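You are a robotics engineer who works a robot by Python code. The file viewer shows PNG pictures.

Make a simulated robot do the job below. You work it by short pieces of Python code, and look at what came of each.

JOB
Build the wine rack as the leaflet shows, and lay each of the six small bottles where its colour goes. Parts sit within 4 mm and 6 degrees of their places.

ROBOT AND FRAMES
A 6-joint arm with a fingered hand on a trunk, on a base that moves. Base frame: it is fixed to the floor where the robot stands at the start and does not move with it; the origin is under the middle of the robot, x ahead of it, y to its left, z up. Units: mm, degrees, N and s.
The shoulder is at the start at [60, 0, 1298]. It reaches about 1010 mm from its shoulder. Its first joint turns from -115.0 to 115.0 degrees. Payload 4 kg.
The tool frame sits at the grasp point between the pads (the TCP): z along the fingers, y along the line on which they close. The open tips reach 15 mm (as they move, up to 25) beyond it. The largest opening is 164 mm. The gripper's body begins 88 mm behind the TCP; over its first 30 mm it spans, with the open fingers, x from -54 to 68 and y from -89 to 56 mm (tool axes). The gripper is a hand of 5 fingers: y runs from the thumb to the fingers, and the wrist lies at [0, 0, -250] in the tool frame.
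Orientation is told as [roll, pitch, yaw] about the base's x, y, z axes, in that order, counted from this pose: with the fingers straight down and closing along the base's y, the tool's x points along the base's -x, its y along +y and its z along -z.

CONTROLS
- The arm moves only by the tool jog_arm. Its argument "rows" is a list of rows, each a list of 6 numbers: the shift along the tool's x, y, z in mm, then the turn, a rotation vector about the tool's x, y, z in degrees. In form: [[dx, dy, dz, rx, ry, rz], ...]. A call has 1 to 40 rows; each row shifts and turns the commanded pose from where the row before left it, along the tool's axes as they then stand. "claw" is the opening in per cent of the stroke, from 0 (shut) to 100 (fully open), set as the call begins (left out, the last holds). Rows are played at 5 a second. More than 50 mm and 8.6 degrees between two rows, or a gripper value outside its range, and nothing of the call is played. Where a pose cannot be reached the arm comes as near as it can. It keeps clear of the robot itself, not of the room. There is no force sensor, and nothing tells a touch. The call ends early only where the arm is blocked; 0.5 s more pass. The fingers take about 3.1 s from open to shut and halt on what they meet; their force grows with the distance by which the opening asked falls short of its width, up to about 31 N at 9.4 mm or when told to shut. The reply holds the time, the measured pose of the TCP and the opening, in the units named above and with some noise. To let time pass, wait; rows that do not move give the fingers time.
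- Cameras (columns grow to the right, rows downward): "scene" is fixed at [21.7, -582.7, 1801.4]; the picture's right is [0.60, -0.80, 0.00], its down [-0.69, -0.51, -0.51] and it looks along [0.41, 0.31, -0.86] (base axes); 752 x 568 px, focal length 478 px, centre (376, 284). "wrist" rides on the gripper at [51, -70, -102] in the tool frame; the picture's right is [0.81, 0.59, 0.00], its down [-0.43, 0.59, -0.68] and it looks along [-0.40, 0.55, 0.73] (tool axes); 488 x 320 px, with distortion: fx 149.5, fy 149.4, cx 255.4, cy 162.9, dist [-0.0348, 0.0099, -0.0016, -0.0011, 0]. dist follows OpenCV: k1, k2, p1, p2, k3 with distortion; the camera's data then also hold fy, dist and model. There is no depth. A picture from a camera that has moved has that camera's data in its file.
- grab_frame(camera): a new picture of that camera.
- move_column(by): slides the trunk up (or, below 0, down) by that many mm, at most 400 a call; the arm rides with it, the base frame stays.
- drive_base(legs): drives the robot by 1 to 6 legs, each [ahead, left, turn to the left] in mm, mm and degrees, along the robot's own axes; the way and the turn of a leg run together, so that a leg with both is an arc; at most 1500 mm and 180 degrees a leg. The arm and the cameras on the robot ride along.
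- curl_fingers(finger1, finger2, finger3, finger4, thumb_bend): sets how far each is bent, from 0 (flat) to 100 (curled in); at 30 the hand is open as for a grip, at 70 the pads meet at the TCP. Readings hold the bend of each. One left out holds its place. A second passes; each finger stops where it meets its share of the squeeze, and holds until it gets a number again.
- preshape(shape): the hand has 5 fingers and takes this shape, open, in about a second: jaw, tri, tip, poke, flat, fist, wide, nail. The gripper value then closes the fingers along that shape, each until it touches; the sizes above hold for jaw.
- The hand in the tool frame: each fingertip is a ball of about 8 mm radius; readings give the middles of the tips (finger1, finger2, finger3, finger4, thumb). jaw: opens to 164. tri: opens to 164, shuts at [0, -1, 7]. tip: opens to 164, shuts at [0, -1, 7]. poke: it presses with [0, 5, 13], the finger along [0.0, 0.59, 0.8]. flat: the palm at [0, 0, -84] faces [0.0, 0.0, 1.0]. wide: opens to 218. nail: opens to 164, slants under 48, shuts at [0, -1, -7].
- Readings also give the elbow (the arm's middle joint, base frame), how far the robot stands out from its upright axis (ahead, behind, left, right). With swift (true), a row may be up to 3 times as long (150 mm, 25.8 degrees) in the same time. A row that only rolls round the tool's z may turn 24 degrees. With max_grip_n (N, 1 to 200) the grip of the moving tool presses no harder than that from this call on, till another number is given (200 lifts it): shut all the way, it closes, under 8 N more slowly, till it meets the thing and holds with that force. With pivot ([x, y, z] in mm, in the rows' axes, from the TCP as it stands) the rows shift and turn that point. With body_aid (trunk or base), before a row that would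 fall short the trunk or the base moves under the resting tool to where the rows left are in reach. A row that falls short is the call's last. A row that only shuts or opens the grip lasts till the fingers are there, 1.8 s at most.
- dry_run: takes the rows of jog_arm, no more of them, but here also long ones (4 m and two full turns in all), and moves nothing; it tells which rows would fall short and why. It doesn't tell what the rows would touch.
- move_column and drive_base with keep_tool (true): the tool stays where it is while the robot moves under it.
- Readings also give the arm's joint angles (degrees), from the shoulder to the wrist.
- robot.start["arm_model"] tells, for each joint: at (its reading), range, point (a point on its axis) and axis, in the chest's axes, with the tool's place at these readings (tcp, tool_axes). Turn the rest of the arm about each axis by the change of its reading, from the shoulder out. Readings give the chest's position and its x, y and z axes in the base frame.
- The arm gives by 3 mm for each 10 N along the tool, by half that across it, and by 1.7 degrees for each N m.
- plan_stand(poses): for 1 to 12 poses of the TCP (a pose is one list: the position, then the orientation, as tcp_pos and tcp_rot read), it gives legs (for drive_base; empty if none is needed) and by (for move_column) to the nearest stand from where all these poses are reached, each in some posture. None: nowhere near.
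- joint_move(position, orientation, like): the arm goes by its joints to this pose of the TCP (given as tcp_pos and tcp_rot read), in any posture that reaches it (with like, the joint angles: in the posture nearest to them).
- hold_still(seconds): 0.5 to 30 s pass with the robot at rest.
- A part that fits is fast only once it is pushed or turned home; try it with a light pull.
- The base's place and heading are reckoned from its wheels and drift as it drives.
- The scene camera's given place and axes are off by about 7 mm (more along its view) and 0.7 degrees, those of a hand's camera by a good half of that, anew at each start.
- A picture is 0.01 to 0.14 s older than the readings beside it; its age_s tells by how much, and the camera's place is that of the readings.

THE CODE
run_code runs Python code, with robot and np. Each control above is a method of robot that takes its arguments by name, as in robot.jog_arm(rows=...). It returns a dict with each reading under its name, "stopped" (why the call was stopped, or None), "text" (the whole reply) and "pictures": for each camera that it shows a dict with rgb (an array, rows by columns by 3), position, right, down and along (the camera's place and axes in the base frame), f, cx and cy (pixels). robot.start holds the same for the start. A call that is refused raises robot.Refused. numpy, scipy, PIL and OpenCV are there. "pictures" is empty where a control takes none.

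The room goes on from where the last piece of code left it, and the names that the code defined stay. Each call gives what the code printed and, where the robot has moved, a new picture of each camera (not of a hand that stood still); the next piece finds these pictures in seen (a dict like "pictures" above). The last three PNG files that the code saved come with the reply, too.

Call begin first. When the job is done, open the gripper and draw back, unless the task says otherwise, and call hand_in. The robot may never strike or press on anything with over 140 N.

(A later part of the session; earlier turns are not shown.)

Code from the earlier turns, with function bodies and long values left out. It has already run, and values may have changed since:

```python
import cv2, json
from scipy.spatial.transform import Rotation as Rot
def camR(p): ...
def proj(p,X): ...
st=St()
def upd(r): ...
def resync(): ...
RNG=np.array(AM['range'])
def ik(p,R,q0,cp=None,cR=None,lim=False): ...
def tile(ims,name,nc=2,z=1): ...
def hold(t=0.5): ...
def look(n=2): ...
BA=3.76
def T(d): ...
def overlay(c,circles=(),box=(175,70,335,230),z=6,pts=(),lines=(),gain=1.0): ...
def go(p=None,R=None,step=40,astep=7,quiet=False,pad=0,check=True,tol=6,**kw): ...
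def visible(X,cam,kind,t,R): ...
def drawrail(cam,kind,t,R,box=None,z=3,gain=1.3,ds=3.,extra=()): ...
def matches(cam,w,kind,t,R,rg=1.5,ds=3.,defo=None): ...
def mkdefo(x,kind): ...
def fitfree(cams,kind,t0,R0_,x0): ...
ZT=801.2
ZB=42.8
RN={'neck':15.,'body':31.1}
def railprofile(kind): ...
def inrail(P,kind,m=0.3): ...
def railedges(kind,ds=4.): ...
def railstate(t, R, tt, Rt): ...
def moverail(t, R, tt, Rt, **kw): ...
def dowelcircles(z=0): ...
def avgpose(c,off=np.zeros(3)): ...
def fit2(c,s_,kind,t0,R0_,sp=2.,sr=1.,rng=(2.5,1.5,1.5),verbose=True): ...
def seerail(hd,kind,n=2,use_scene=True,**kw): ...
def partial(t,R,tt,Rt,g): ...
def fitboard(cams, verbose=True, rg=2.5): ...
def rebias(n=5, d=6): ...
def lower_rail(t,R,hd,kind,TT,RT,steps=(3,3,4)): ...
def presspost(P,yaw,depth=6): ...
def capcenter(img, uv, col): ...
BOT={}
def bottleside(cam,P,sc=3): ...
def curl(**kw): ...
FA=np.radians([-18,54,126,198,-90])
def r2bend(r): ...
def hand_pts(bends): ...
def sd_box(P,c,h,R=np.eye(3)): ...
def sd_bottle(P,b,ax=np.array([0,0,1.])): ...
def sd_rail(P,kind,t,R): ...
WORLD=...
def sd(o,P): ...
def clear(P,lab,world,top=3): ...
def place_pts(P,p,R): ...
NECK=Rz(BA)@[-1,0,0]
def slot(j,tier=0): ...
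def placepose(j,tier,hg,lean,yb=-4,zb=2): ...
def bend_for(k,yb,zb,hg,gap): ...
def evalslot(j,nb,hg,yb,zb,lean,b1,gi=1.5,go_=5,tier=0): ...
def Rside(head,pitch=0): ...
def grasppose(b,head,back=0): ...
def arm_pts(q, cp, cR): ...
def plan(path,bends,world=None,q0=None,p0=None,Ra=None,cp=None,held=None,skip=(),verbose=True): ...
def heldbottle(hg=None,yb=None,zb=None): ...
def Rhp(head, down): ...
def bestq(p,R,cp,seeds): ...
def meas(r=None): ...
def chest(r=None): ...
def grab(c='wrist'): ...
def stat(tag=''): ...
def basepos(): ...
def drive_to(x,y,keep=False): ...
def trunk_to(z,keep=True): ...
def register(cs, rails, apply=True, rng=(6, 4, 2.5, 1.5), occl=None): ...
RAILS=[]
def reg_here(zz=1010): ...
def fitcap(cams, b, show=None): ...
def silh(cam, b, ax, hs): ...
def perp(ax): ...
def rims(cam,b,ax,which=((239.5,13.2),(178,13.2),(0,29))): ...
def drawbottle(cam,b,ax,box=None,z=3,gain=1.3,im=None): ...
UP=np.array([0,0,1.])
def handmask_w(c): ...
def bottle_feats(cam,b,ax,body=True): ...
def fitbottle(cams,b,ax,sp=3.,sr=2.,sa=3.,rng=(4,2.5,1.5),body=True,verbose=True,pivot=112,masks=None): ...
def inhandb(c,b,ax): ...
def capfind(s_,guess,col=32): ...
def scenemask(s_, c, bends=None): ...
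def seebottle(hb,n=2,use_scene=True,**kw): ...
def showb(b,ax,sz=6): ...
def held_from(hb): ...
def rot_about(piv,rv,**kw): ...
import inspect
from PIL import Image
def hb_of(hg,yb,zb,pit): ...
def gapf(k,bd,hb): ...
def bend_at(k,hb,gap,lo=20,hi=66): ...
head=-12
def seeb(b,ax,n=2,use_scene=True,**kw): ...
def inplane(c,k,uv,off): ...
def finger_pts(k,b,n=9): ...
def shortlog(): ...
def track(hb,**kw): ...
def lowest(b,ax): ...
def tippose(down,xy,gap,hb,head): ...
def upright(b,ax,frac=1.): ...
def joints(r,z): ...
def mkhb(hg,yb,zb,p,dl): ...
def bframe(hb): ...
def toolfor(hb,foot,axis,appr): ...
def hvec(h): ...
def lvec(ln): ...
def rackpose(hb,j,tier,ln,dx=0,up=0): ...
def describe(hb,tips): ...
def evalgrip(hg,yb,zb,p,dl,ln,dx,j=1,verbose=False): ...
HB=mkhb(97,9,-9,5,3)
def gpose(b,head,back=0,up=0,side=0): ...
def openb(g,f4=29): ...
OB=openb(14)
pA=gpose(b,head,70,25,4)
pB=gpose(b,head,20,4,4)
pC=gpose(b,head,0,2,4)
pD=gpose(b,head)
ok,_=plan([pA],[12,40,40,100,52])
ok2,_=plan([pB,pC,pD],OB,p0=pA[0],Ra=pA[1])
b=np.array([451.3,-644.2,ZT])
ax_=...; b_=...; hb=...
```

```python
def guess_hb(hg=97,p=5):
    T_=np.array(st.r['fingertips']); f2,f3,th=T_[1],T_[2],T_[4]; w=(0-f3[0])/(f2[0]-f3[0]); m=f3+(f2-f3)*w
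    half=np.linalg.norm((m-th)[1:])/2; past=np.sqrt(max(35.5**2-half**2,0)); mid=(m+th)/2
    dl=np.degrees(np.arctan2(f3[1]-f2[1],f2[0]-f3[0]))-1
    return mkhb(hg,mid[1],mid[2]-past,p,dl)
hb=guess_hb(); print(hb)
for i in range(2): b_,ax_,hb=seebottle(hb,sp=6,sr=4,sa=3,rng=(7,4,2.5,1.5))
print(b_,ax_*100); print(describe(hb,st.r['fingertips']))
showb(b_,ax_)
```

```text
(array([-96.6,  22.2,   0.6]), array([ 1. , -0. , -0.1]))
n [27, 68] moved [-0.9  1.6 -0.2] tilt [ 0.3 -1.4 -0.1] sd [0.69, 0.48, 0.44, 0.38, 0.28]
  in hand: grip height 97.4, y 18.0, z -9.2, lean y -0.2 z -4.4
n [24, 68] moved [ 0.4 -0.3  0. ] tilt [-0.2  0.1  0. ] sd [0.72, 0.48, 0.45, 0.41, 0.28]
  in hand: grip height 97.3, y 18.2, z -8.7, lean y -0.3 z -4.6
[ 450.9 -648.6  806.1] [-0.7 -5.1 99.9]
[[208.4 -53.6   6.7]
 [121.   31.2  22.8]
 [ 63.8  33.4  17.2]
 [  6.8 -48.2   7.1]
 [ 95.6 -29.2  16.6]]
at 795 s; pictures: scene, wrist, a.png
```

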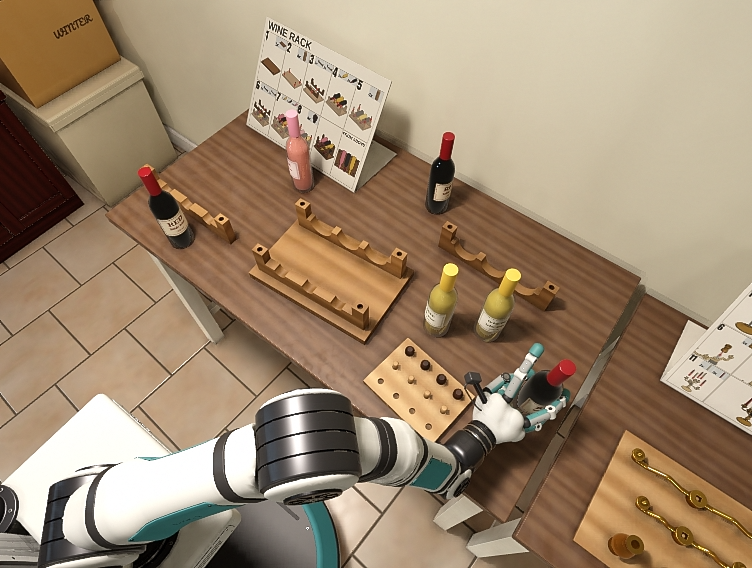

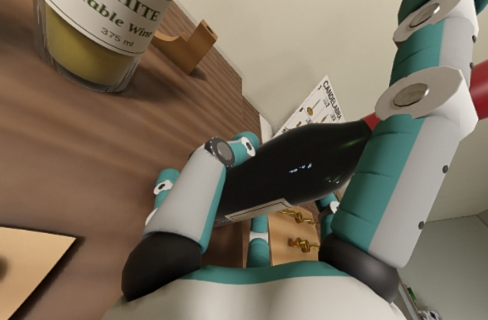

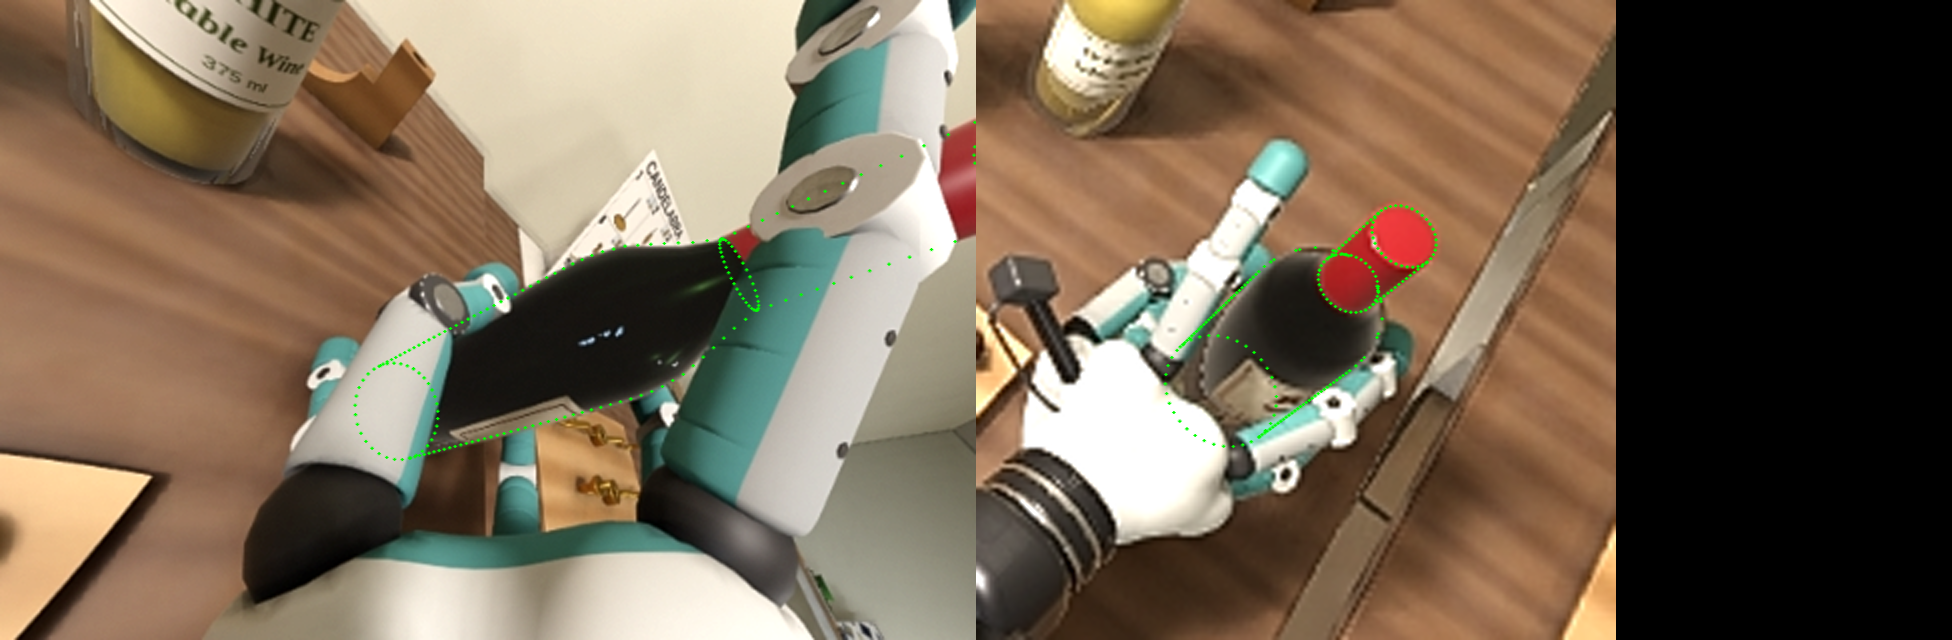

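```python
WORLD.pop('red3',None); HBm=hb
def tippose(phi,xy,gap,hb,head):
    f=np.radians(phi); a=np.cos(f)*UP+np.sin(f)*hvec(head); n=np.cos(f)*hvec(head)-np.sin(f)*UP
    foot=np.r_[xy,0]-a*95; foot[2]+=ZT+gap-lowest(foot,a); return toolfor(hb,foot,a,n)
resync(); xy0=(b_+ax_*95)[:2]
PHI=(0,12,24,36,48,58,66,74,82)
path=[tippose(d,xy0+np.array([25,-5])*d/90,8,hb,head) for d in PHI]
ok,_=plan(path,[3,46,44,27,70],held=held_from(hb)); print(ok)
T0=np.array(st.r['fingertips'])
if ok:
    for ph,pp in zip(PHI[:6],path[:6]):
        go(*pp,step=6,astep=2.5,quiet=True); T_=np.array(st.r['fingertips']); print(ph,np.round(st.r['tcp_pos']-st.p,1),(T_-T0)[[1,2,4]].ravel())
        b_,ax_,hb=track(hb,sp=2,sr=2,sa=2)
        if np.abs(T_-T0).max()>4: break
    showb(*seebottle(hb)[:2])
```

```text
[ 462.5 -637.3  905.9] q [ 44.  50. 106. 145.  66. -76.] margin 15 (j6) err 0.0 dq 1 (6.2, 'held', 'table')
[ 466. -638.  908.] q [ 43.  44. 107. 139.  49. -70.] margin 21 (j5) err 0.0 dq 6 (7.9, 'held', 'table')
[ 469.1 -638.7  905.8] q [ 42.  40. 104. 128.  34. -58.] margin 27 (j5) err 0.0 dq 5 (8.9, 'held', 'table')
[ 471.8 -639.2  899.3] q [ 40.  39.  99.  99.  21. -29.] margin 43 (j5) err 0.0 dq 13 (9.6, 'held', 'table')
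[ 474.2 -639.7  889. ] q [38. 41. 91. 49. 21. 22.] margin 51 (j4) err 0.0 dq 18 (10.1, 'held', 'table')
[ 476.  -640.   877.7] q [36. 45. 82. 23. 30. 48.] margin 51 (j6) err 0.0 dq 16 (10.3, 'held', 'table')
[ 477.3 -640.3  867.1] q [35. 49. 73. 12. 40. 59.] margin 41 (j6) err 0.0 dq 6 (10.2, 'held', 'table')
[ 478.5 -640.5  855.4] q [34. 55. 63.  6. 52. 65.] margin 29 (j6) err 0.0 dq 6 (9.9, 'held', 'table')
[ 479.6 -640.7  842.8] q [33. 63. 50.  1. 64. 69.] margin 17 (j6) err 0.0 dq 7 (9.3, 'held', 'table')
True
0 [ 1.   0.8 -0.5] [0. 0. 0. 0. 0. 0. 0. 0. 0.]
  in hand: grip height 97.0, y 18.1, z -8.8, lean y 0.2 z -3.6
12 [-1.1  0.9  0.3] [0. 0. 0. 0. 0. 0. 0. 0. 0.]
  in hand: grip height 96.8, y 18.8, z -8.5, lean y -0.1 z -3.7
24 [0.2 2.  1. ] [0. 0. 0. 0. 0. 0. 0. 0. 0.]
  in hand: grip height 96.7, y 19.8, z -8.0, lean y -1.1 z -4.4
36 [-0.3  1.7  0.5] [0. 0. 0. 0. 0. 0. 0. 0. 0.]
  in hand: grip height 96.9, y 18.7, z -8.6, lean y -0.9 z -4.4
48 [0.6 2.4 1.5] [0. 0. 0. 0. 0. 0. 0. 0. 0.]
  in hand: grip height 97.4, y 16.9, z -10.0, lean y -0.4 z -4.3
58 [0.7 2.2 0.3] [ 1.  -0.3  0.   0.   0.   0.   0.   0.   0. ]
  in hand: grip height 97.6, y 16.4, z -10.4, lean y -0.2 z -4.0
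n [20, 78] moved [-0.5 -3.8 -3. ] tilt [ 0.2  0.9 -0.1] sd [0.21, 0.44, 0.28, 0.19, 0.3]
  in hand: grip height 98.6, y 20.4, z -7.7, lean y -1.1 z -3.9
at 807 s; pictures: scene, wrist, a.png
```

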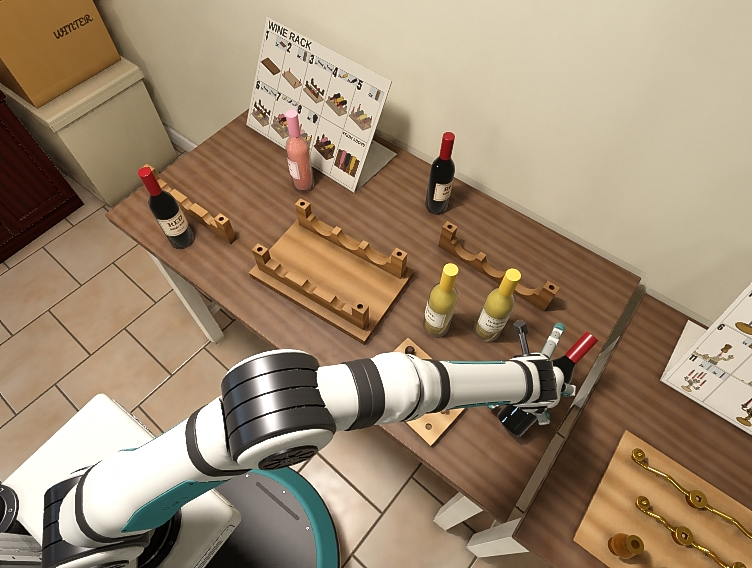

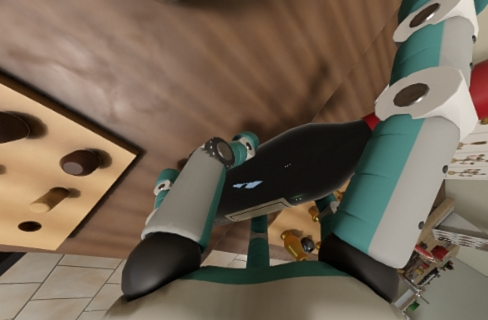

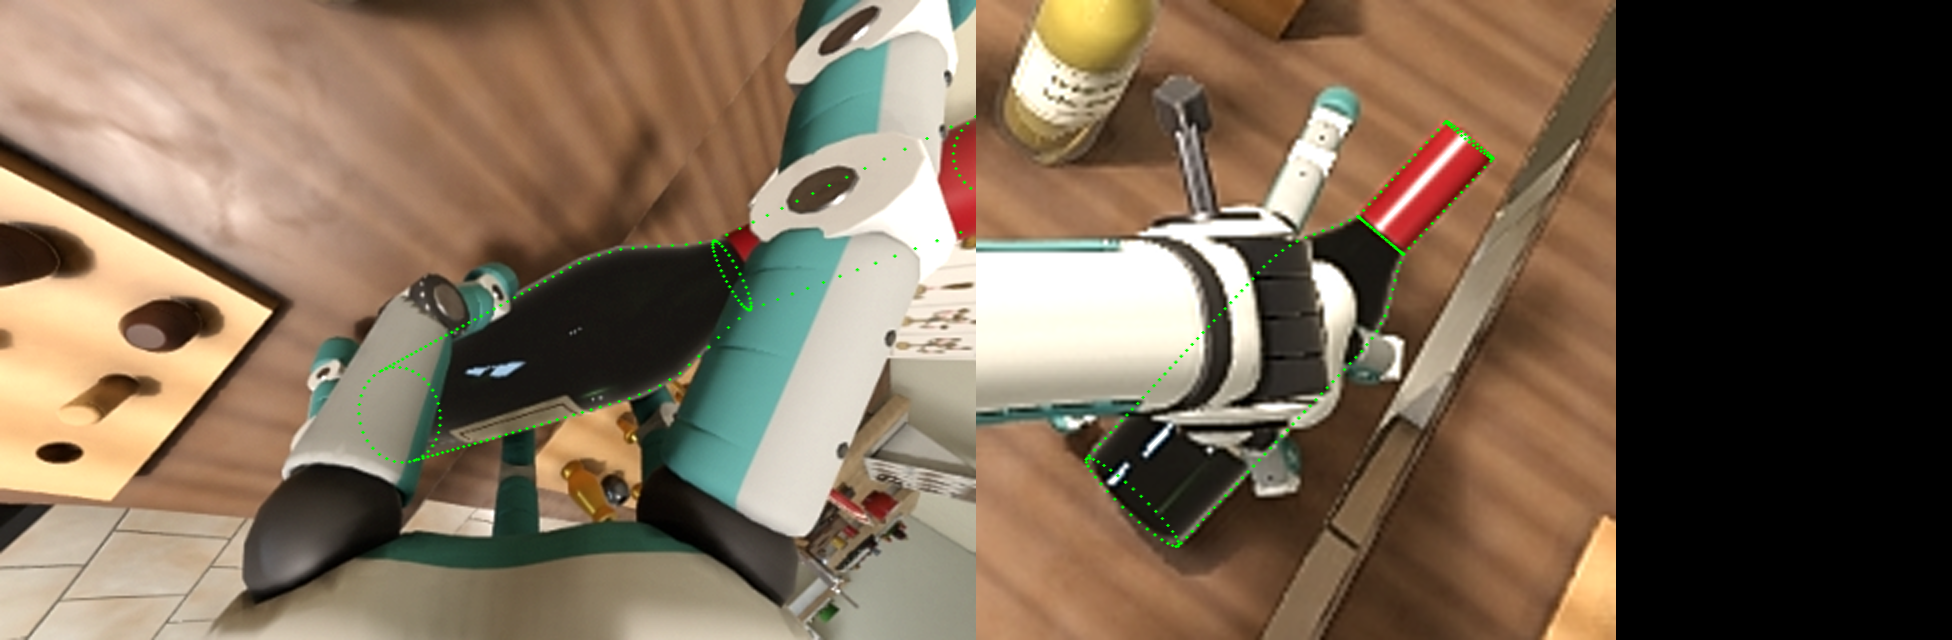

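```python
cA=look(2)
for ph,pp in zip(PHI[6:],path[6:]):
    go(*pp,step=6,astep=2.5,quiet=True); T_=np.array(st.r['fingertips']); print(ph,np.round(st.r['tcp_pos']-st.p,1),(T_-T0)[[1,2,4]].ravel())
    if np.abs(T_-T0).max()>4: break
else:
    u=st.R.T@UP
    for amp in (10,20):
        upd(robot.jog_arm(rows=[list(u*amp*s)+[0,0,0] for s in (1,-1,1,-1)])); print(amp,(np.array(st.r['fingertips'])-T0)[[1,2,4]].ravel())
cB=look(2); b_,ax_,hb=track(HBm,sp=2,sr=2,sa=2)
tile([drawbottle(cA,cA['tp']+cA['tR']@HBm[0],cA['tR']@HBm[1],z=2),drawbottle(cB,cB['tp']+cB['tR']@HBm[0],cB['tR']@HBm[1],z=2)],'a.png')
```

```text
66 [-0.7  0.9  1.2] [ 1.  -0.3  0.   0.   0.   0.   0.   0.   0. ]
74 [0.9 2.3 0.8] [ 1.  -0.3  0.   0.   0.   0.   0.   0.   0. ]
82 [-1.3  1.7 -0.3] [ 1.  -0.3  0.   1.3  0.6 -0.7  0.   0.   0. ]
10 [ 1.  -0.3  0.   1.3  0.6 -0.7  0.   0.   0. ]
20 [ 1.  -0.3  0.   0.8  1.5 -0.2  0.   0.   0. ]
  in hand: grip height 97.2, y 16.9, z -10.1, lean y -1.1 z -4.7
at 815 s; pictures: scene, wrist, a.png
```

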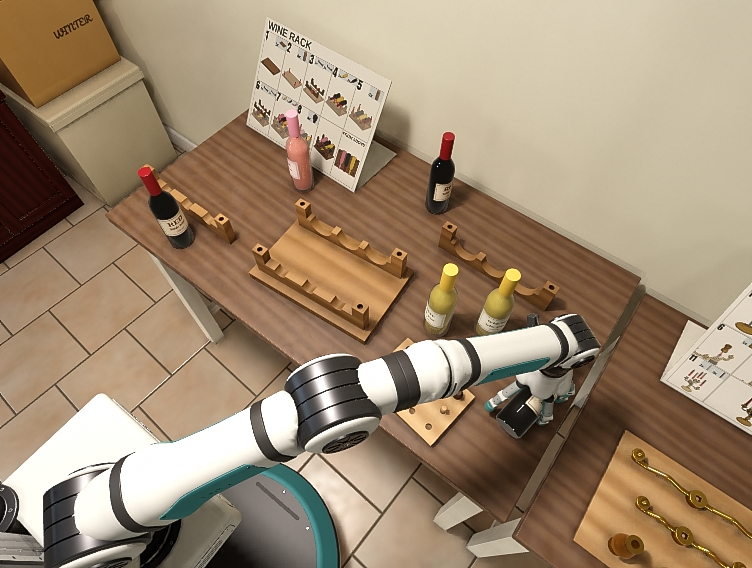

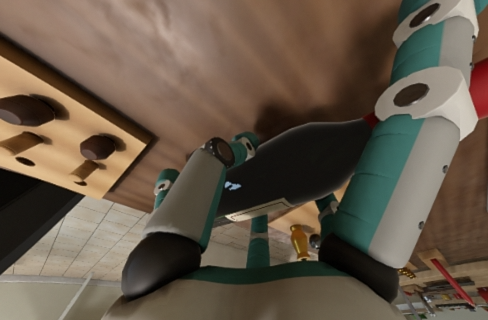

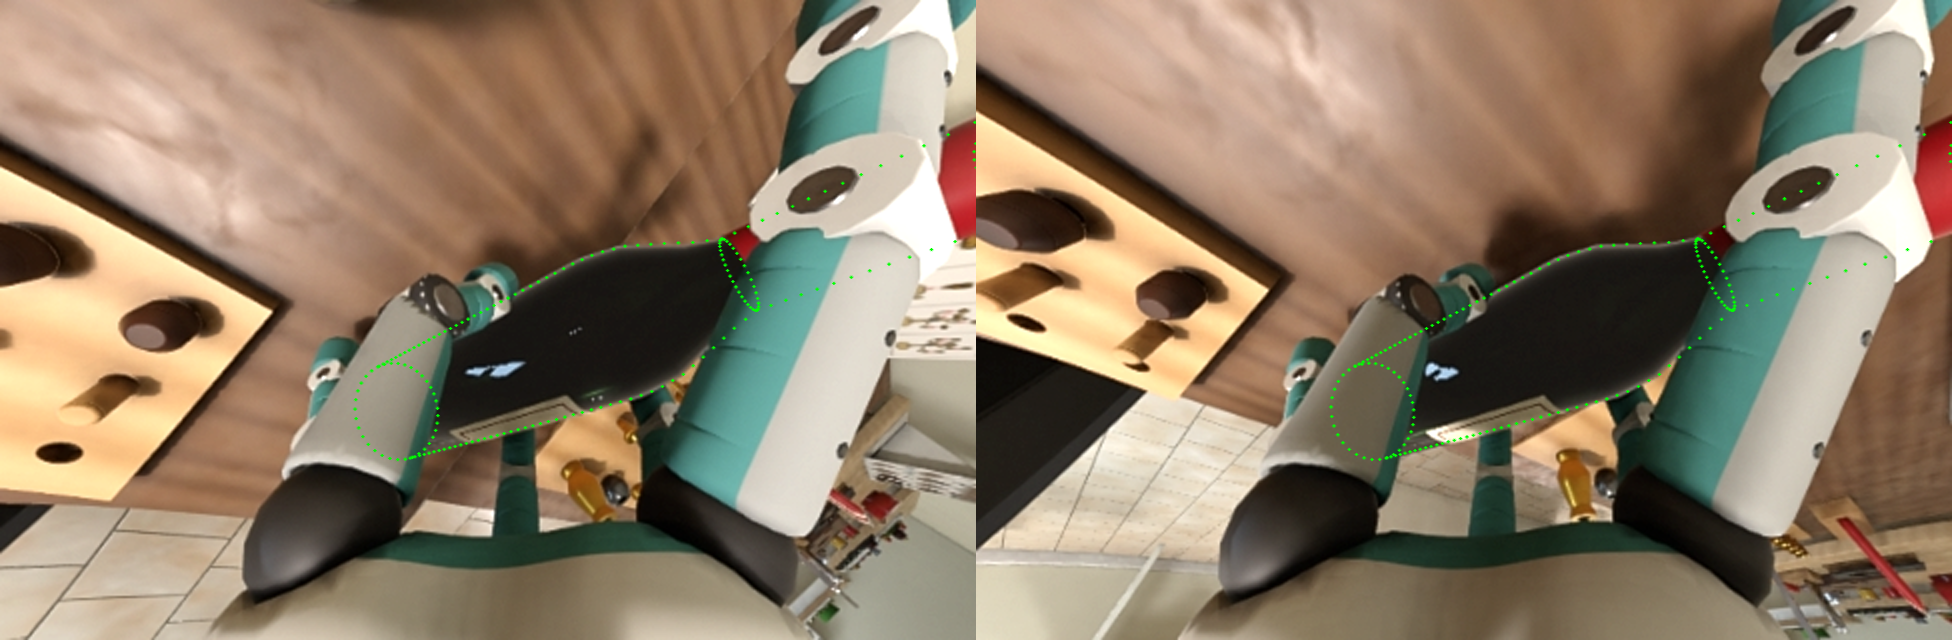

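```python
def finger_at(k,T_,n=9):
    er=np.array([np.cos(FA[k]),np.sin(FA[k]),0]); et=np.cross([0,0,1.],er); T_=np.array(T_,float); r,z,t=T_@er,T_[2],T_@et
    B=np.array([48.5,-90]);T2=np.array([r,z]);d=T2-B;L=min(np.linalg.norm(d),106.4)
    a=np.arctan2(d[0],d[1])+np.arccos((51.5**2+L**2-55.1**2)/(2*51.5*L)); K=B+51.5*np.array([np.sin(a),np.cos(a)])
    e=(T2-K)/np.linalg.norm(T2-K); M_=K+e*31.8+np.array([-e[1],e[0]])*2.5
    P=np.concatenate([np.linspace(B,K,n),np.linspace(K,M_,6),np.linspace(M_,T2,6)]); rad=np.r_[np.full(n,10.),np.full(12,8.3)]
    X=np.outer(P[:,0],er)+np.outer(t*(P[:,1]+90)/(z+90),et)+np.outer(P[:,1],[0,0,1.]); return np.c_[X,rad]
_fp2=finger_pts
def finger_pts(k,b,n=9): return finger_at(k,b,n) if np.ndim(b) else _fp2(k,b,n)
hb=mkhb(97.5,19.3,-8,4.5,.6); HBm=hb
TL=np.array(st.r['fingertips']); print(describe(hb,TL), np.hypot(*describe(hb,TL)[:,1:].T))
def rackworld(tier,js):
    Wd={k:WORLD[k] for k in WORLD if k in ('board','front1','back1','front2','back2')}
    for j in js: Wd['nb%d'%j]=('bottle',slot(j,tier),NECK)
    return Wd
rel=lambda hb,g,gt:(bend_at(1,hb,g),bend_at(2,hb,g),bend_at(4,hb,gt,hi=74))
print(rel(hb,0,0),rel(hb,2,1))
for j,js in ((-1,()),(0,(-1,)),(1,(-1,0))):
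    Wd=rackworld(0,js)
    for ln in (0,10,15,20,25,30):
        pp,R=rackpose(hb,j,0,ln,14); out=[]
        def cf(k,b): P=place_pts(finger_pts(k,b),pp,R); return min((round(float((sd(o,P[:,:3])-P[:,3]).min()),1),n) for n,o in Wd.items())
        b1=max(((min(cf(0,x)[0],round(gapf(0,x,hb)[0],1)),x) for x in (3,15,25,30,35,40,45))); b4=max(((min(cf(3,x)[0],round(gapf(3,x,hb)[0],1)),x) for x in (3,15,25,30)))
        r2,r3,rt=rel(hb,2,1)
        print(j,ln,'f1',b1,'f4',b4,'loaded',[cf(k,TL[k]) for k in (1,2,4)],'open',[cf(k,x) for k,x in ((1,r2),(2,r3),(4,rt))])
print(RNG)
```

```text
[[209.  -54.1   5.8]
 [122.2  30.   22.1]
 [ 64.8  33.7  16.5]
 [  7.3 -49.7   6.6]
 [ 96.1 -30.3  15.9]] [54.4 37.2 37.5 50.2 34.2]
(40.98874874544543, 39.71493178585896, 66.678119214977) (39.4908580066467, 38.36030022222967, 66.14472862520978)
-1 0 f1 (-2.1, 45) f4 (1.6, 3) loaded [(10.4, 'board'), (14.4, 'back1'), (16.6, 'board')] open [(14.3, 'board'), (2.9, 'back1'), (17.5, 'board')]
-1 10 f1 (0.2, 45) f4 (5.7, 3) loaded [(5.5, 'board'), (10.4, 'board'), (22.1, 'board')] open [(8.0, 'board'), (2.9, 'back1'), (23.9, 'board')]
-1 15 f1 (3.0, 45) f4 (7.7, 3) loaded [(3.4, 'board'), (7.9, 'board'), (24.9, 'board')] open [(5.0, 'board'), (2.9, 'back1'), (27.1, 'board')]
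-1 20 f1 (np.float64(5.8), 45) f4 (10.2, 3) loaded [(1.5, 'board'), (5.5, 'board'), (27.9, 'board')] open [(2.3, 'board'), (2.9, 'back1'), (30.5, 'board')]
-1 25 f1 (7.3, 40) f4 (12.4, 3) loaded [(-0.2, 'board'), (3.3, 'board'), (30.9, 'board')] open [(-0.1, 'board'), (2.9, 'back1'), (33.8, 'board')]
-1 30 f1 (7.9, 40) f4 (15.5, 3) loaded [(-1.6, 'board'), (1.4, 'board'), (33.9, 'board')] open [(-2.4, 'board'), (2.9, 'back1'), (37.1, 'board')]
0 0 f1 (6.4, 40) f4 (-6.4, 30) loaded [(10.4, 'board'), (14.4, 'back1'), (-3.0, 'nb-1')] open [(14.3, 'board'), (2.9, 'back1'), (-8.9, 'nb-1')]
0 10 f1 (7.3, 40) f4 (-5.2, 3) loaded [(5.5, 'board'), (10.4, 'board'), (3.6, 'nb-1')] open [(8.0, 'board'), (2.9, 'back1'), (-1.4, 'nb-1')]
0 15 f1 (7.6, 40) f4 (-0.9, 3) loaded [(3.4, 'board'), (7.9, 'board'), (5.4, 'nb-1')] open [(5.0, 'board'), (2.9, 'back1'), (0.5, 'nb-1')]
0 20 f1 (8.0, 40) f4 (3.9, 3) loaded [(1.5, 'board'), (5.5, 'board'), (6.3, 'nb-1')] open [(2.3, 'board'), (2.9, 'back1'), (1.8, 'nb-1')]
0 25 f1 (8.5, 40) f4 (8.8, 3) loaded [(-0.2, 'board'), (3.3, 'board'), (6.6, 'nb-1')] open [(-0.1, 'board'), (2.9, 'back1'), (2.5, 'nb-1')]
0 30 f1 (12.4, 3) f4 (13.8, 3) loaded [(-1.6, 'board'), (1.4, 'board'), (6.6, 'nb-1')] open [(-2.4, 'board'), (2.9, 'back1'), (3.0, 'nb-1')]
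1 0 f1 (6.4, 40) f4 (-6.4, 30) loaded [(10.4, 'board'), (9.2, 'back1'), (-3.0, 'nb0')] open [(14.3, 'board'), (2.9, 'back1'), (-8.9, 'nb0')]
1 10 f1 (7.3, 40) f4 (-5.2, 3) loaded [(5.5, 'board'), (9.0, 'back1'), (3.6, 'nb0')] open [(8.0, 'board'), (2.4, 'back1'), (-1.4, 'nb0')]
1 15 f1 (7.6, 40) f4 (-0.9, 3) loaded [(3.4, 'board'), (7.9, 'board'), (5.4, 'nb0')] open [(5.0, 'board'), (2.4, 'back1'), (0.5, 'nb0')]
1 20 f1 (8.0, 40) f4 (3.9, 3) loaded [(1.5, 'board'), (5.5, 'board'), (6.3, 'nb0')] open [(2.3, 'board'), (2.4, 'back1'), (1.8, 'nb0')]
1 25 f1 (8.5, 40) f4 (8.8, 3) loaded [(-0.2, 'board'), (3.3, 'board'), (6.6, 'nb0')] open [(-0.1, 'board'), (2.4, 'back1'), (2.5, 'nb0')]
1 30 f1 (12.4, 3) f4 (13.8, 3) loaded [(-1.6, 'board'), (1.4, 'board'), (6.6, 'nb0')] open [(-2.4, 'board'), (2.4, 'back1'), (3.0, 'nb0')]
[[-112.  112.]
 [ -18.  155.]
 [   0.    0.]
 [   2.  147.]
 [-164.  164.]
 [ -81.   81.]
 [-172.  172.]]
at 815 s; pictures: none, as the robot has not moved
```

```python
def levelpose(hb,c,neckhead,ln=0,phi=90):
    f=np.radians(phi); a=np.cos(f)*UP+np.sin(f)*hvec(neckhead); n=np.cos(f)*hvec(neckhead)-np.sin(f)*UP; n=Rot.from_rotvec(a*ln,degrees=True).apply(n)
    return toolfor(hb,np.array(c,float)-a*95,a,n)
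BH=[43,TL[1],TL[2],3,TL[4]]
cp0=chest()[0]; print(cp0,basepos())
NH=180+BA
for cz in (1200,1280,1350):
  for sgn in (1,-1):
    cp=cp0.copy(); cp[2]=cz; q,e=ik(st.p,st.R,np.array(st.r['joint angles']),cp,np.eye(3))
    hs=np.linspace(head,NH if sgn>0 else NH-360,5)
    path=[levelpose(hb,(435,-655,905),head,0,85)]+[levelpose(hb,(435,-655,905),h,0,85) for h in hs[1:]]+[levelpose(hb,(350,-600,960),NH,10,85),levelpose(hb,(350,-260,975),NH,18,88),rackpose(hb,-1,0,18,14,110),rackpose(hb,-1,0,18,14,0)]
    print('chest',cz,'dir',sgn,q,e); 
    ok,q=plan(path,BH,q0=q,cp=cp,held=held_from(hb),verbose=(cz==1280)); print(ok,q)
```

```text
[-199.1 -244.1 1087.2] (array([-200.5, -243.4]), np.float64(0.00938278583702383))
chest 1200 dir 1 [33.2 74.4  0.  45.1  1.5 57.4 68.4] 1.2471894803978402e-13
False [ -8.7  54.2   0.   84.2 -27.9  42.  -64.2]
chest 1200 dir -1 [33.2 74.4  0.  45.1  1.5 57.4 68.4] 1.2471894803978402e-13
False [ -8.7  54.2   0.   84.2 -27.9  42.  295.8]
chest 1280 dir 1 [33.2 85.8  0.  35.2  1.5 55.9 68.3] 3.437318923523865e-13
[ 441.7 -636.7  897.2] q [34. 72. 53.  0. 54. 68.] margin 26 (j6) err 0.0 dq 8 (27.5, 'f4', 'tray')
[ 425.6 -637.9  897.2] q [35. 70. 58.  1. 52. 18.] margin 27 (j6) err 0.0 dq 6 (32.3, 'held', 'y2')
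[ 415.9 -650.9  897.2] q [ 36.  70.  57.   1.  53. -32.] margin 28 (j6) err 0.0 dq 6 (22.0, 'held', 'y2')
[ 419.4 -666.6  897.2] q [ 37.  73.  52.   0.  56. -82.] margin 25 (j6) err 0.0 dq 6 (51.1, 'f1', 'tray')
[ 433.5 -674.4  897.2] q [  37.   77.   45.   -0.   59. -130.] margin 22 (j6) err 0.0 dq 5 (63.3, 'f2', 'tray')
[ 348.9 -620.5  955.7] q [  34.   50.   89.  -14.   36. -118.] margin 28 (j6) err 0.0 dq 12 (69.4, 'f3', 'tray')
[ 349.2 -280.9  973.4] q [ -5.  36. 114. -35.  32. -59.] margin 33 (j4) err 0.0 dq 5 (18.3, 'f4', 'y1')
[ 485.8 -226.6  971.7] q [ -9.  51.  85. -27.  44. -66.] margin 37 (j6) err 0.0 dq 5 (42.6, 'held', 'front1')
[ 485.8 -226.6  861.7] q [ -9.  64.  79. -31.  38. -60.] margin 38 (j6) err 0.0 dq 3 (-9.0, 'held', 'back1')
False [ -8.7  64.    0.   79.4 -30.8  37.7 -60.3]
chest 1280 dir -1 [33.2 85.8  0.  35.2  1.5 55.9 68.3] 3.437318923523865e-13
[ 441.7 -636.7  897.2] q [34. 72. 53.  0. 54. 68.] margin 26 (j6) err 0.0 dq 8 (27.5, 'f4', 'tray')
[ 452.1 -645.6  897.2] q [ 34.  75.  47.  -0.  57. 110.] margin 24 (j6) err 0.0 dq 6 (35.2, 'held', 'tray')
[ 454.1 -659.1  897.2] q [ 35.  78.  42.  -0.  60. 150.] margin 21 (j6) err 0.0 dq 6 (29.1, 'held', 'tray')
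[ 446.6 -670.6  897.2] q [ 36.  79.  41.  -1.  61. 190.] margin -18 (j7) err 0.0 dq 6 (37.7, 'f4', 'y2')
[ 433.5 -674.4  897.2] q [ 37.  77.  45.  -0.  59. 230.] margin -58 (j7) err 0.0 dq 6 (65.2, 'f3', 'tray')
[ 348.9 -620.5  955.7] q [ 34.  50.  89. -14.  36. 242.] margin -70 (j7) err 0.0 dq 12 (69.4, 'f3', 'tray')
[ 349.2 -280.9  973.4] q [ -5.  36. 114. -35.  32. 301.] margin -129 (j7) err 0.0 dq 5 (18.3, 'f4', 'y1')
[ 485.8 -226.6  971.7] q [ -9.  51.  85. -27.  44. 294.] margin -128 (j7) err 0.0 dq 5 (42.6, 'held', 'front1')
[ 485.8 -226.6  861.7] q [ -9.  64.  79. -31.  38. 300.] margin -128 (j7) err 0.0 dq 3 (-9.0, 'held', 'back1')
False [ -8.7  64.    0.   79.4 -30.8  37.7 299.7]
chest 1350 dir 1 [ 33.2 103.4   0.   11.8   1.4  61.2  68.5] 3.9010428598492997
False [ -8.7 138.9   0.  -49.1 -18.3  87.2 -84.7]
chest 1350 dir -1 [ 33.2 103.4   0.   11.8   1.4  61.2  68.5] 3.9010428598492997
False [ -8.7 138.9   0.  -49.1 -18.3  87.2 275.3]
at 815 s; pictures: none, as the robot has not moved
```

```python
curl(finger4=3); hold(.6); shortlog(); curl(finger1=42); hold(1); shortlog(); print(st.r['fingertips'])
cB=look(2); Image.fromarray(drawbottle(cB,cB['tp']+cB['tR']@hb[0],cB['tR']@hb[1],z=3)).save('a.png')
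```

```text
  t 816.5 bend [3.0, 46.0, 44.0, 6.0, 69.0] f2 [27.1 48.8 11.4] f3 [-30.3  52.6  10.6] th [  0.  -11.7   7. ]
  t 818.5 bend [36.0, 45.0, 43.0, 6.0, 69.0] f2 [27.1 49.9 11.9] f3 [-29.1  53.8   9.8] th [-0.8 -9.2  5.5]
[[72.9, -23.0, 8.2], [27.1, 49.9, 11.9], [-29.1, 53.8, 9.8], [-111.6, -36.0, -10.1], [-0.8, -9.2, 5.5]]
at 819 s; pictures: scene, wrist, a.png
```

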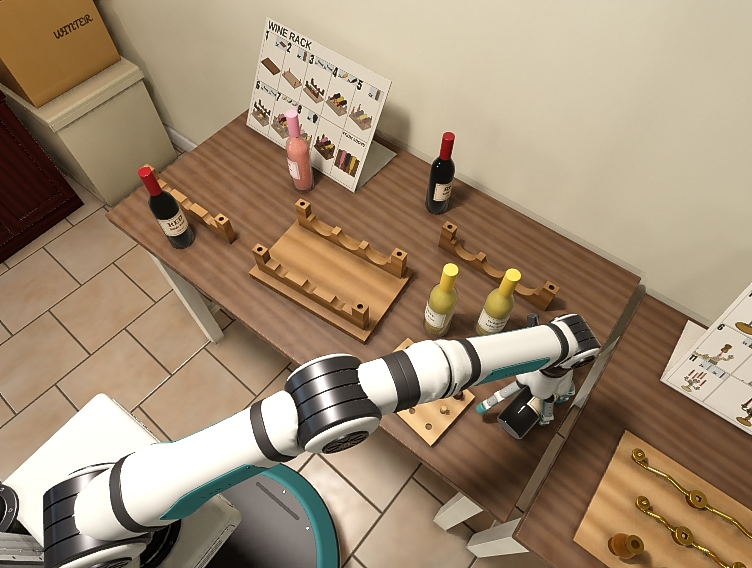

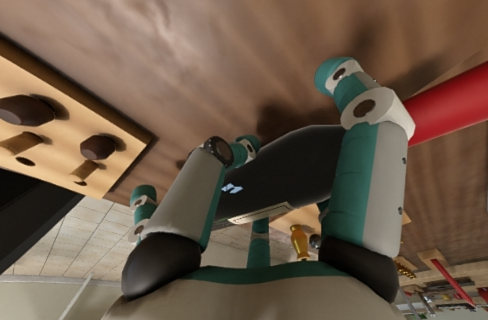

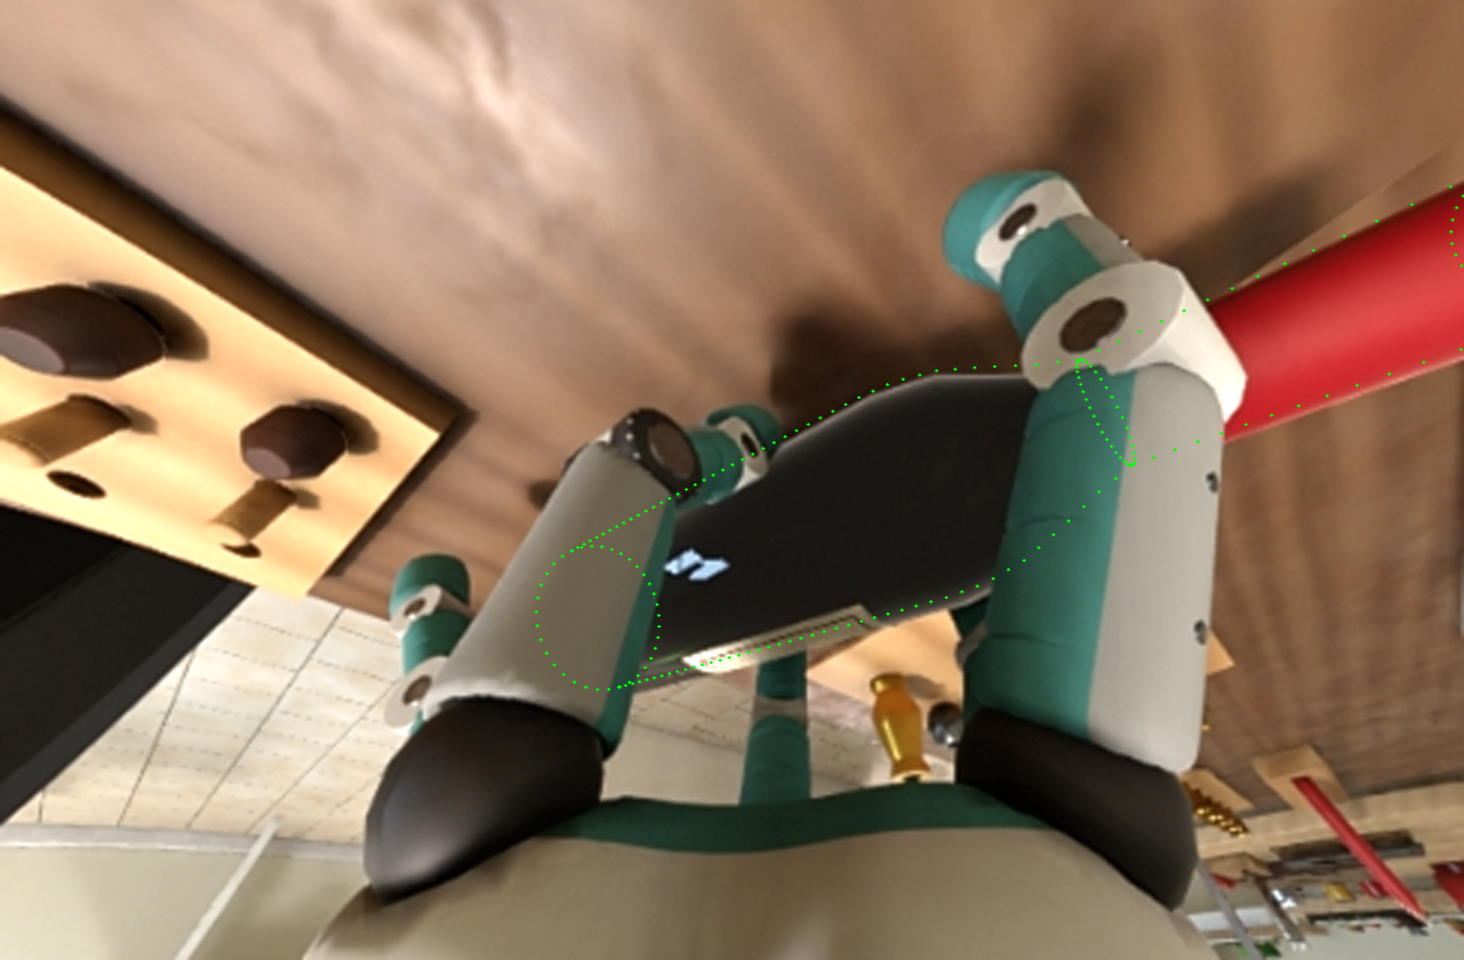

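```python
print(RN,ZB,slot(-1),WORLD['back1'][2],WORLD['front1'][2],NECK)
pp,R=rackpose(hb,-1,0,18,14,0); H_=place_pts(held_from(hb),pp,R); print(np.c_[H_,sd(WORLD['back1'],H_[:,:3])-H_[:,3]])
```

```text
{'neck': 15.0, 'body': 31.1} 42.8 [ 595.2 -198.5  863.3] [ 545.2 -123.7  822.5] [ 385.6 -134.1  822.5] [-1.  -0.1  0. ]
[[ 543.2 -202.   863.3   29.     0.1]
 [ 527.1 -203.   863.3   29.     0.1]
 [ 511.  -204.1  863.3   29.     0.1]
 [ 494.9 -205.1  863.3   29.    15.6]
 [ 478.8 -206.2  863.3   29.    31.7]
 [ 462.7 -207.2  863.3   29.    47.9]
 [ 446.6 -208.3  863.3   29.    64. ]
 [ 426.6 -209.6  863.3   24.    89. ]
 [ 406.7 -210.9  863.3   15.   118. ]
 [ 386.7 -212.2  863.3   13.5  139.5]
 [ 369.7 -213.4  863.3   13.5  156.5]
 [ 353.8 -214.4  863.3   13.5  172.5]
 [ 577.8 -223.1  857.8    5.    10. ]
 [ 577.6 -220.1  875.9    5.    13.4]
 [ 576.6 -205.3  886.7    5.    21.1]
 [ 575.5 -187.2  883.7    5.    18.7]
 [ 574.8 -176.5  868.8    5.    10.4]
 [ 574.9 -179.4  850.7    5.    10. ]
 [ 575.9 -194.3  839.9    5.    10. ]
 [ 577.1 -212.4  842.9    5.    10. ]]
at 819 s; pictures: none, as the robot has not moved
```

```python
T0=np.array(st.r['fingertips'])
def gripok(tag=''):
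    d=(np.array(st.r['fingertips'])-T0)[[1,2,4]]; print(tag,'tips moved',np.abs(d).max().round(1))
    if np.abs(d).max()>4: shortlog(); raise RuntimeError('grip changed')
BH=[36,T0[1],T0[2],5,T0[4]]
go(*levelpose(hb,(440,-655,880),head,0,80),step=8,astep=3,quiet=True); gripok()
trunk_to(1235); gripok()
hs=np.linspace(head,NH,5)
path=[levelpose(hb,(430,-660,905),h,0,85) for h in hs]+[levelpose(hb,(340,-600,960),NH,10,85),levelpose(hb,(335,-260,975),NH,18,88),rackpose(hb,-1,0,18,14,110)]
ok,q=plan(path,BH,held=held_from(hb)); print(ok)
if ok:
    for pp in path[:5]: go(*pp,step=15,astep=5,quiet=True); gripok()
    stat()
```

```text
tips moved 0.0
chest [-197.1 -245.2 1231.6] tool moved [-0.8  1.3 -0.2]
 tips moved 0.0
[ 436.7 -641.7  897.2] q [35. 66. 58.  0. 56. 68.] margin 25 (j6) err 0.0 dq 4 (47.0, 'f4', 'tray')
[ 420.6 -642.9  897.2] q [36. 64. 62.  1. 54. 17.] margin 26 (j6) err 0.0 dq 6 (38.5, 'held', 'y2')
[ 410.9 -655.9  897.2] q [ 37.  64.  61.   1.  55. -33.] margin 26 (j6) err 0.0 dq 6 (29.0, 'held', 'y2')
[ 414.4 -671.6  897.2] q [ 38.  67.  56.   0.  57. -82.] margin 24 (j6) err 0.0 dq 6 (47.4, 'f1', 'tray')
[ 428.5 -679.4  897.2] q [  37.   70.   50.   -0.   60. -131.] margin 21 (j6) err 0.0 dq 5 (65.5, 'f2', 'tray')
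[ 338.9 -620.5  955.7] q [  35.   43.   93.  -13.   39. -120.] margin 26 (j6) err 0.0 dq 11 (69.8, 'f3', 'tray')
[ 334.2 -280.9  973.4] q [ -5.  28. 118. -32.  36. -63.] margin 29 (j4) err 0.0 dq 4 (32.9, 'f4', 'y1')
[ 485.8 -226.6  971.7] q [ -9.  45.  87. -25.  48. -68.] margin 33 (j4) err 0.0 dq 5 (42.2, 'held', 'front1')
True
 tips moved 0.0
 tips moved 0.0
 tips moved 0.0
 tips moved 0.0
 tips moved 0.0
 t 834.5 pos [ 429.3 -679.7  896.3] rot [-0.5  0.2  2.9] err [ 0.8 -0.2 -0.9] [-0.5 -0.3 -0.2] grip 59.4 q [37.1, 69.9, 0.0, 50.0, -0.6, 59.9, -129.8]
at 835 s; pictures: scene, wrist
```

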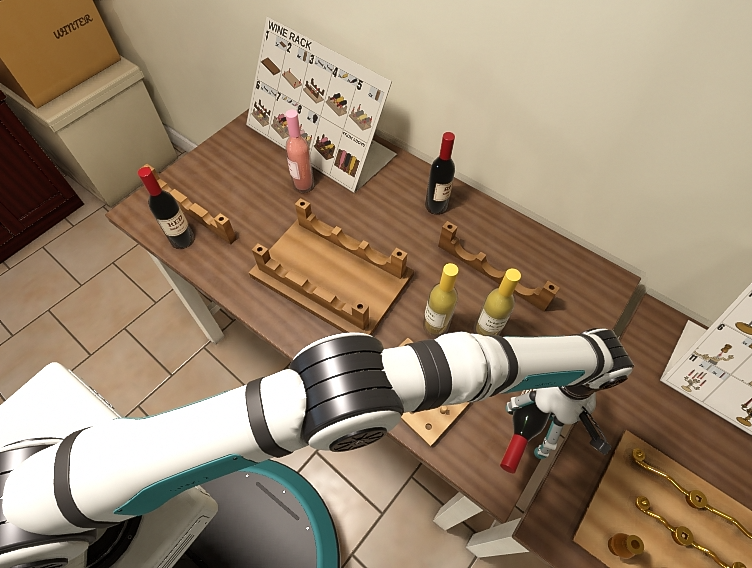

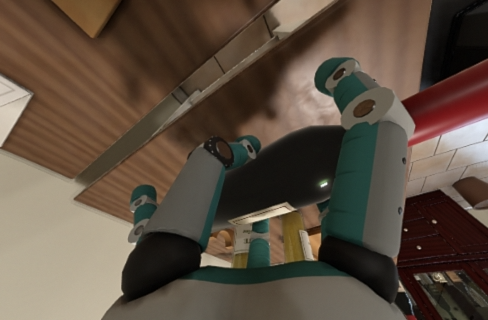

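```python
for pp in path[5:]: go(*pp,step=18,astep=4,quiet=True); gripok()
go(*rackpose(hb,-1,0,18,14,70),step=12)
b_,ax_,hb2=seebottle(guess_hb(97.5,4.5),sp=4,sr=3,sa=3,rng=(6,4,2.5,1.5))
RF=np.c_[NECK,np.cross(UP,NECK)*-1,UP]   # columns: toward neck, left, up
print(RF.T); print('foot off slot (neckward,left,up)',(b_-slot(-1))@RF,'axis',np.degrees(ax_@RF)[1:]); print(describe(hb2,st.r['fingertips']))
im=drawbottle(st.c,b_,ax_,z=3)
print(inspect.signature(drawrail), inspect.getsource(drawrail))
showb(b_,ax_)
```

```text
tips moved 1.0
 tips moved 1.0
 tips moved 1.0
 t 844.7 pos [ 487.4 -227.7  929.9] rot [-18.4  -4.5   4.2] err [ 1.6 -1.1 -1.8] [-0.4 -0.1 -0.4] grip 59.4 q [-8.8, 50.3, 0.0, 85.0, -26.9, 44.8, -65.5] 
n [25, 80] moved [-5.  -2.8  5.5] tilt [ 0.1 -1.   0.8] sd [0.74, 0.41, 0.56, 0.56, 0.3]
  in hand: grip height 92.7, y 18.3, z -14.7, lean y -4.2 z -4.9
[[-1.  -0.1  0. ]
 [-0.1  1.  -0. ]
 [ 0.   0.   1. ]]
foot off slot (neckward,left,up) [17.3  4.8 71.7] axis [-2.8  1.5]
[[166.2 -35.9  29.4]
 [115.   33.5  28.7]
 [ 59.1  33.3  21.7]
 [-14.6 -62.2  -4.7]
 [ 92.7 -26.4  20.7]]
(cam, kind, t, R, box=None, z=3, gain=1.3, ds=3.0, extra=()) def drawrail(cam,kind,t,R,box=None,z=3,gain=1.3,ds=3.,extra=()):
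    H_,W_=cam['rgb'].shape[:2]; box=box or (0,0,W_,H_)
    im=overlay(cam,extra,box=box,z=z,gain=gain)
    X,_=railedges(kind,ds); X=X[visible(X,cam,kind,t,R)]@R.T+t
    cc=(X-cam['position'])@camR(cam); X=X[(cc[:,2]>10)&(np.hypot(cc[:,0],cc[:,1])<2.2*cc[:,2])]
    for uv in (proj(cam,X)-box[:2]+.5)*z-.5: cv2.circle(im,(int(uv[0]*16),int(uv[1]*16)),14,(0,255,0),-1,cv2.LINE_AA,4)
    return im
at 845 s; pictures: scene, wrist, a.png
```

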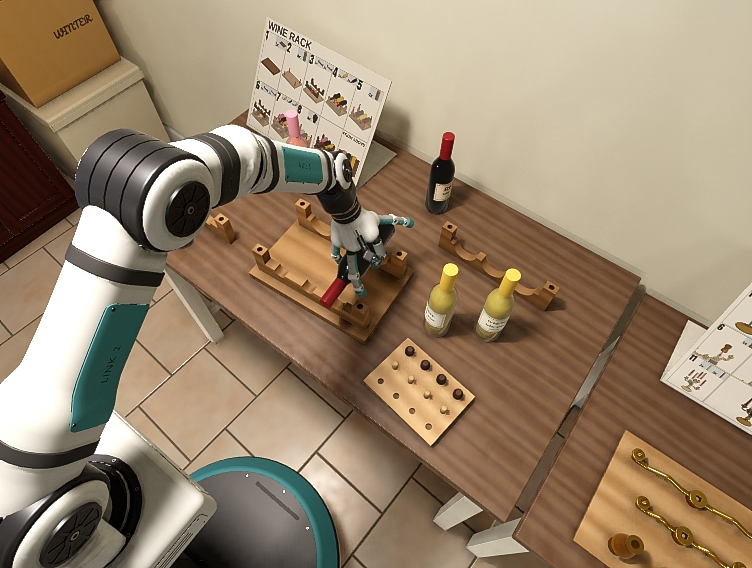

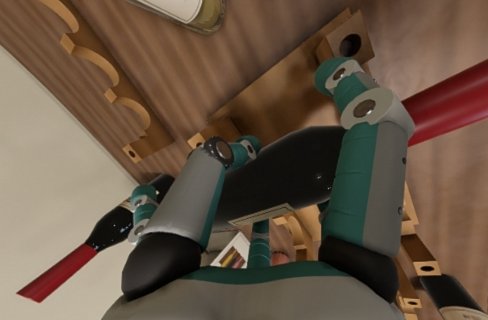

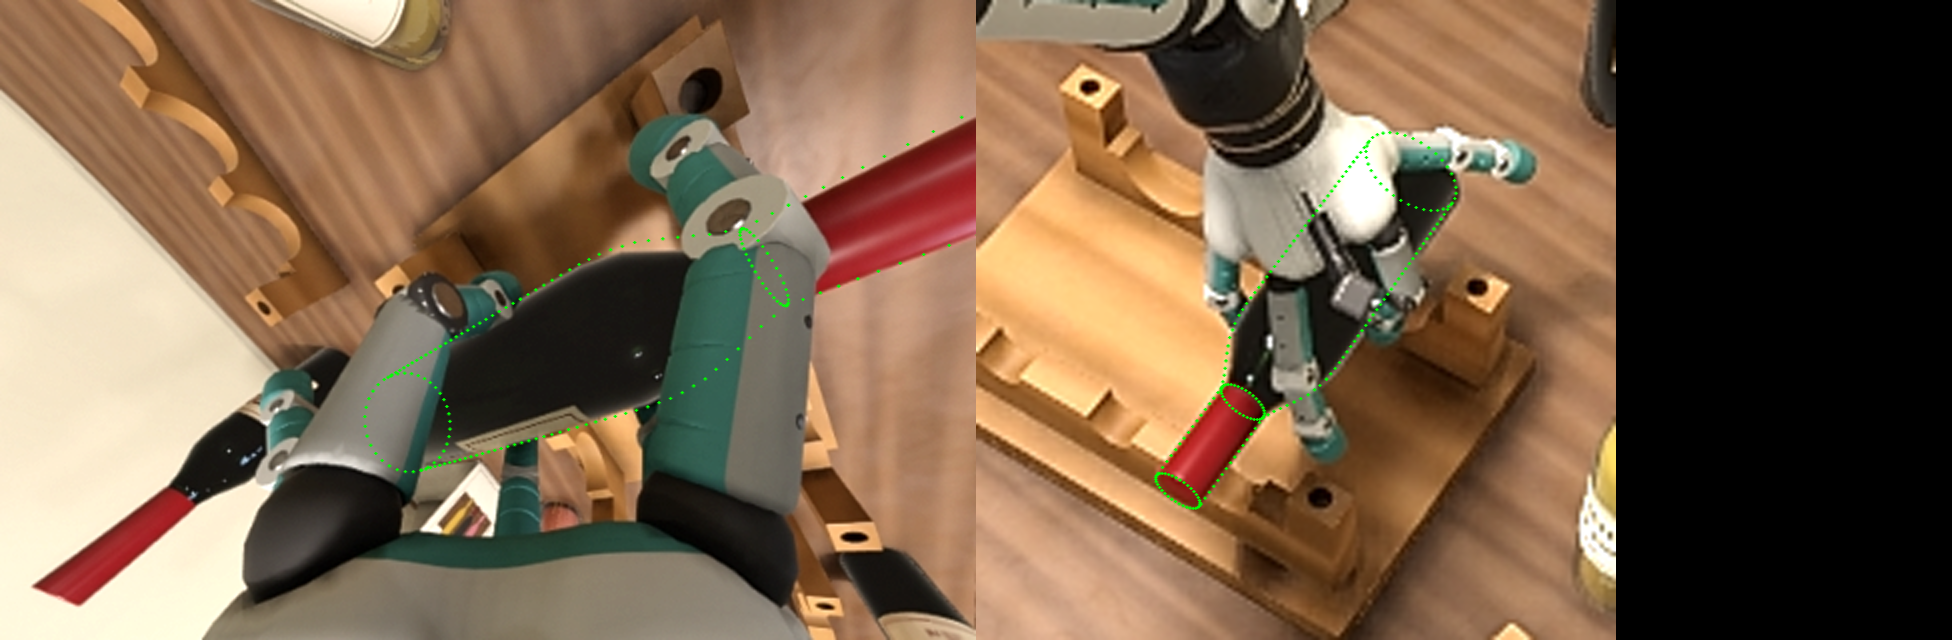

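```python
c=st.c
def drawrails(c,rails,z=3,gain=1.5):
    im=overlay(c,box=(0,0,)+c['rgb'].shape[1::-1],z=z,gain=gain)
    for kd,t,R in rails:
        X,_=railedges(kd,3.); X=X[visible(X,c,kd,t,R)]@R.T+t; cc=(X-c['position'])@camR(c); X=X[(cc[:,2]>10)&(np.hypot(cc[:,0],cc[:,1])<2.2*cc[:,2])]
        if len(X):
            for uv in (proj(c,X)+.5)*z-.5: cv2.circle(im,(int(uv[0]*16),int(uv[1]*16)),14,(0,255,255),-1,cv2.LINE_AA,4)
    return im
Image.fromarray(drawrails(c,RAILS)).save('a.png')
```

```text
at 845 s; pictures: a.png
```

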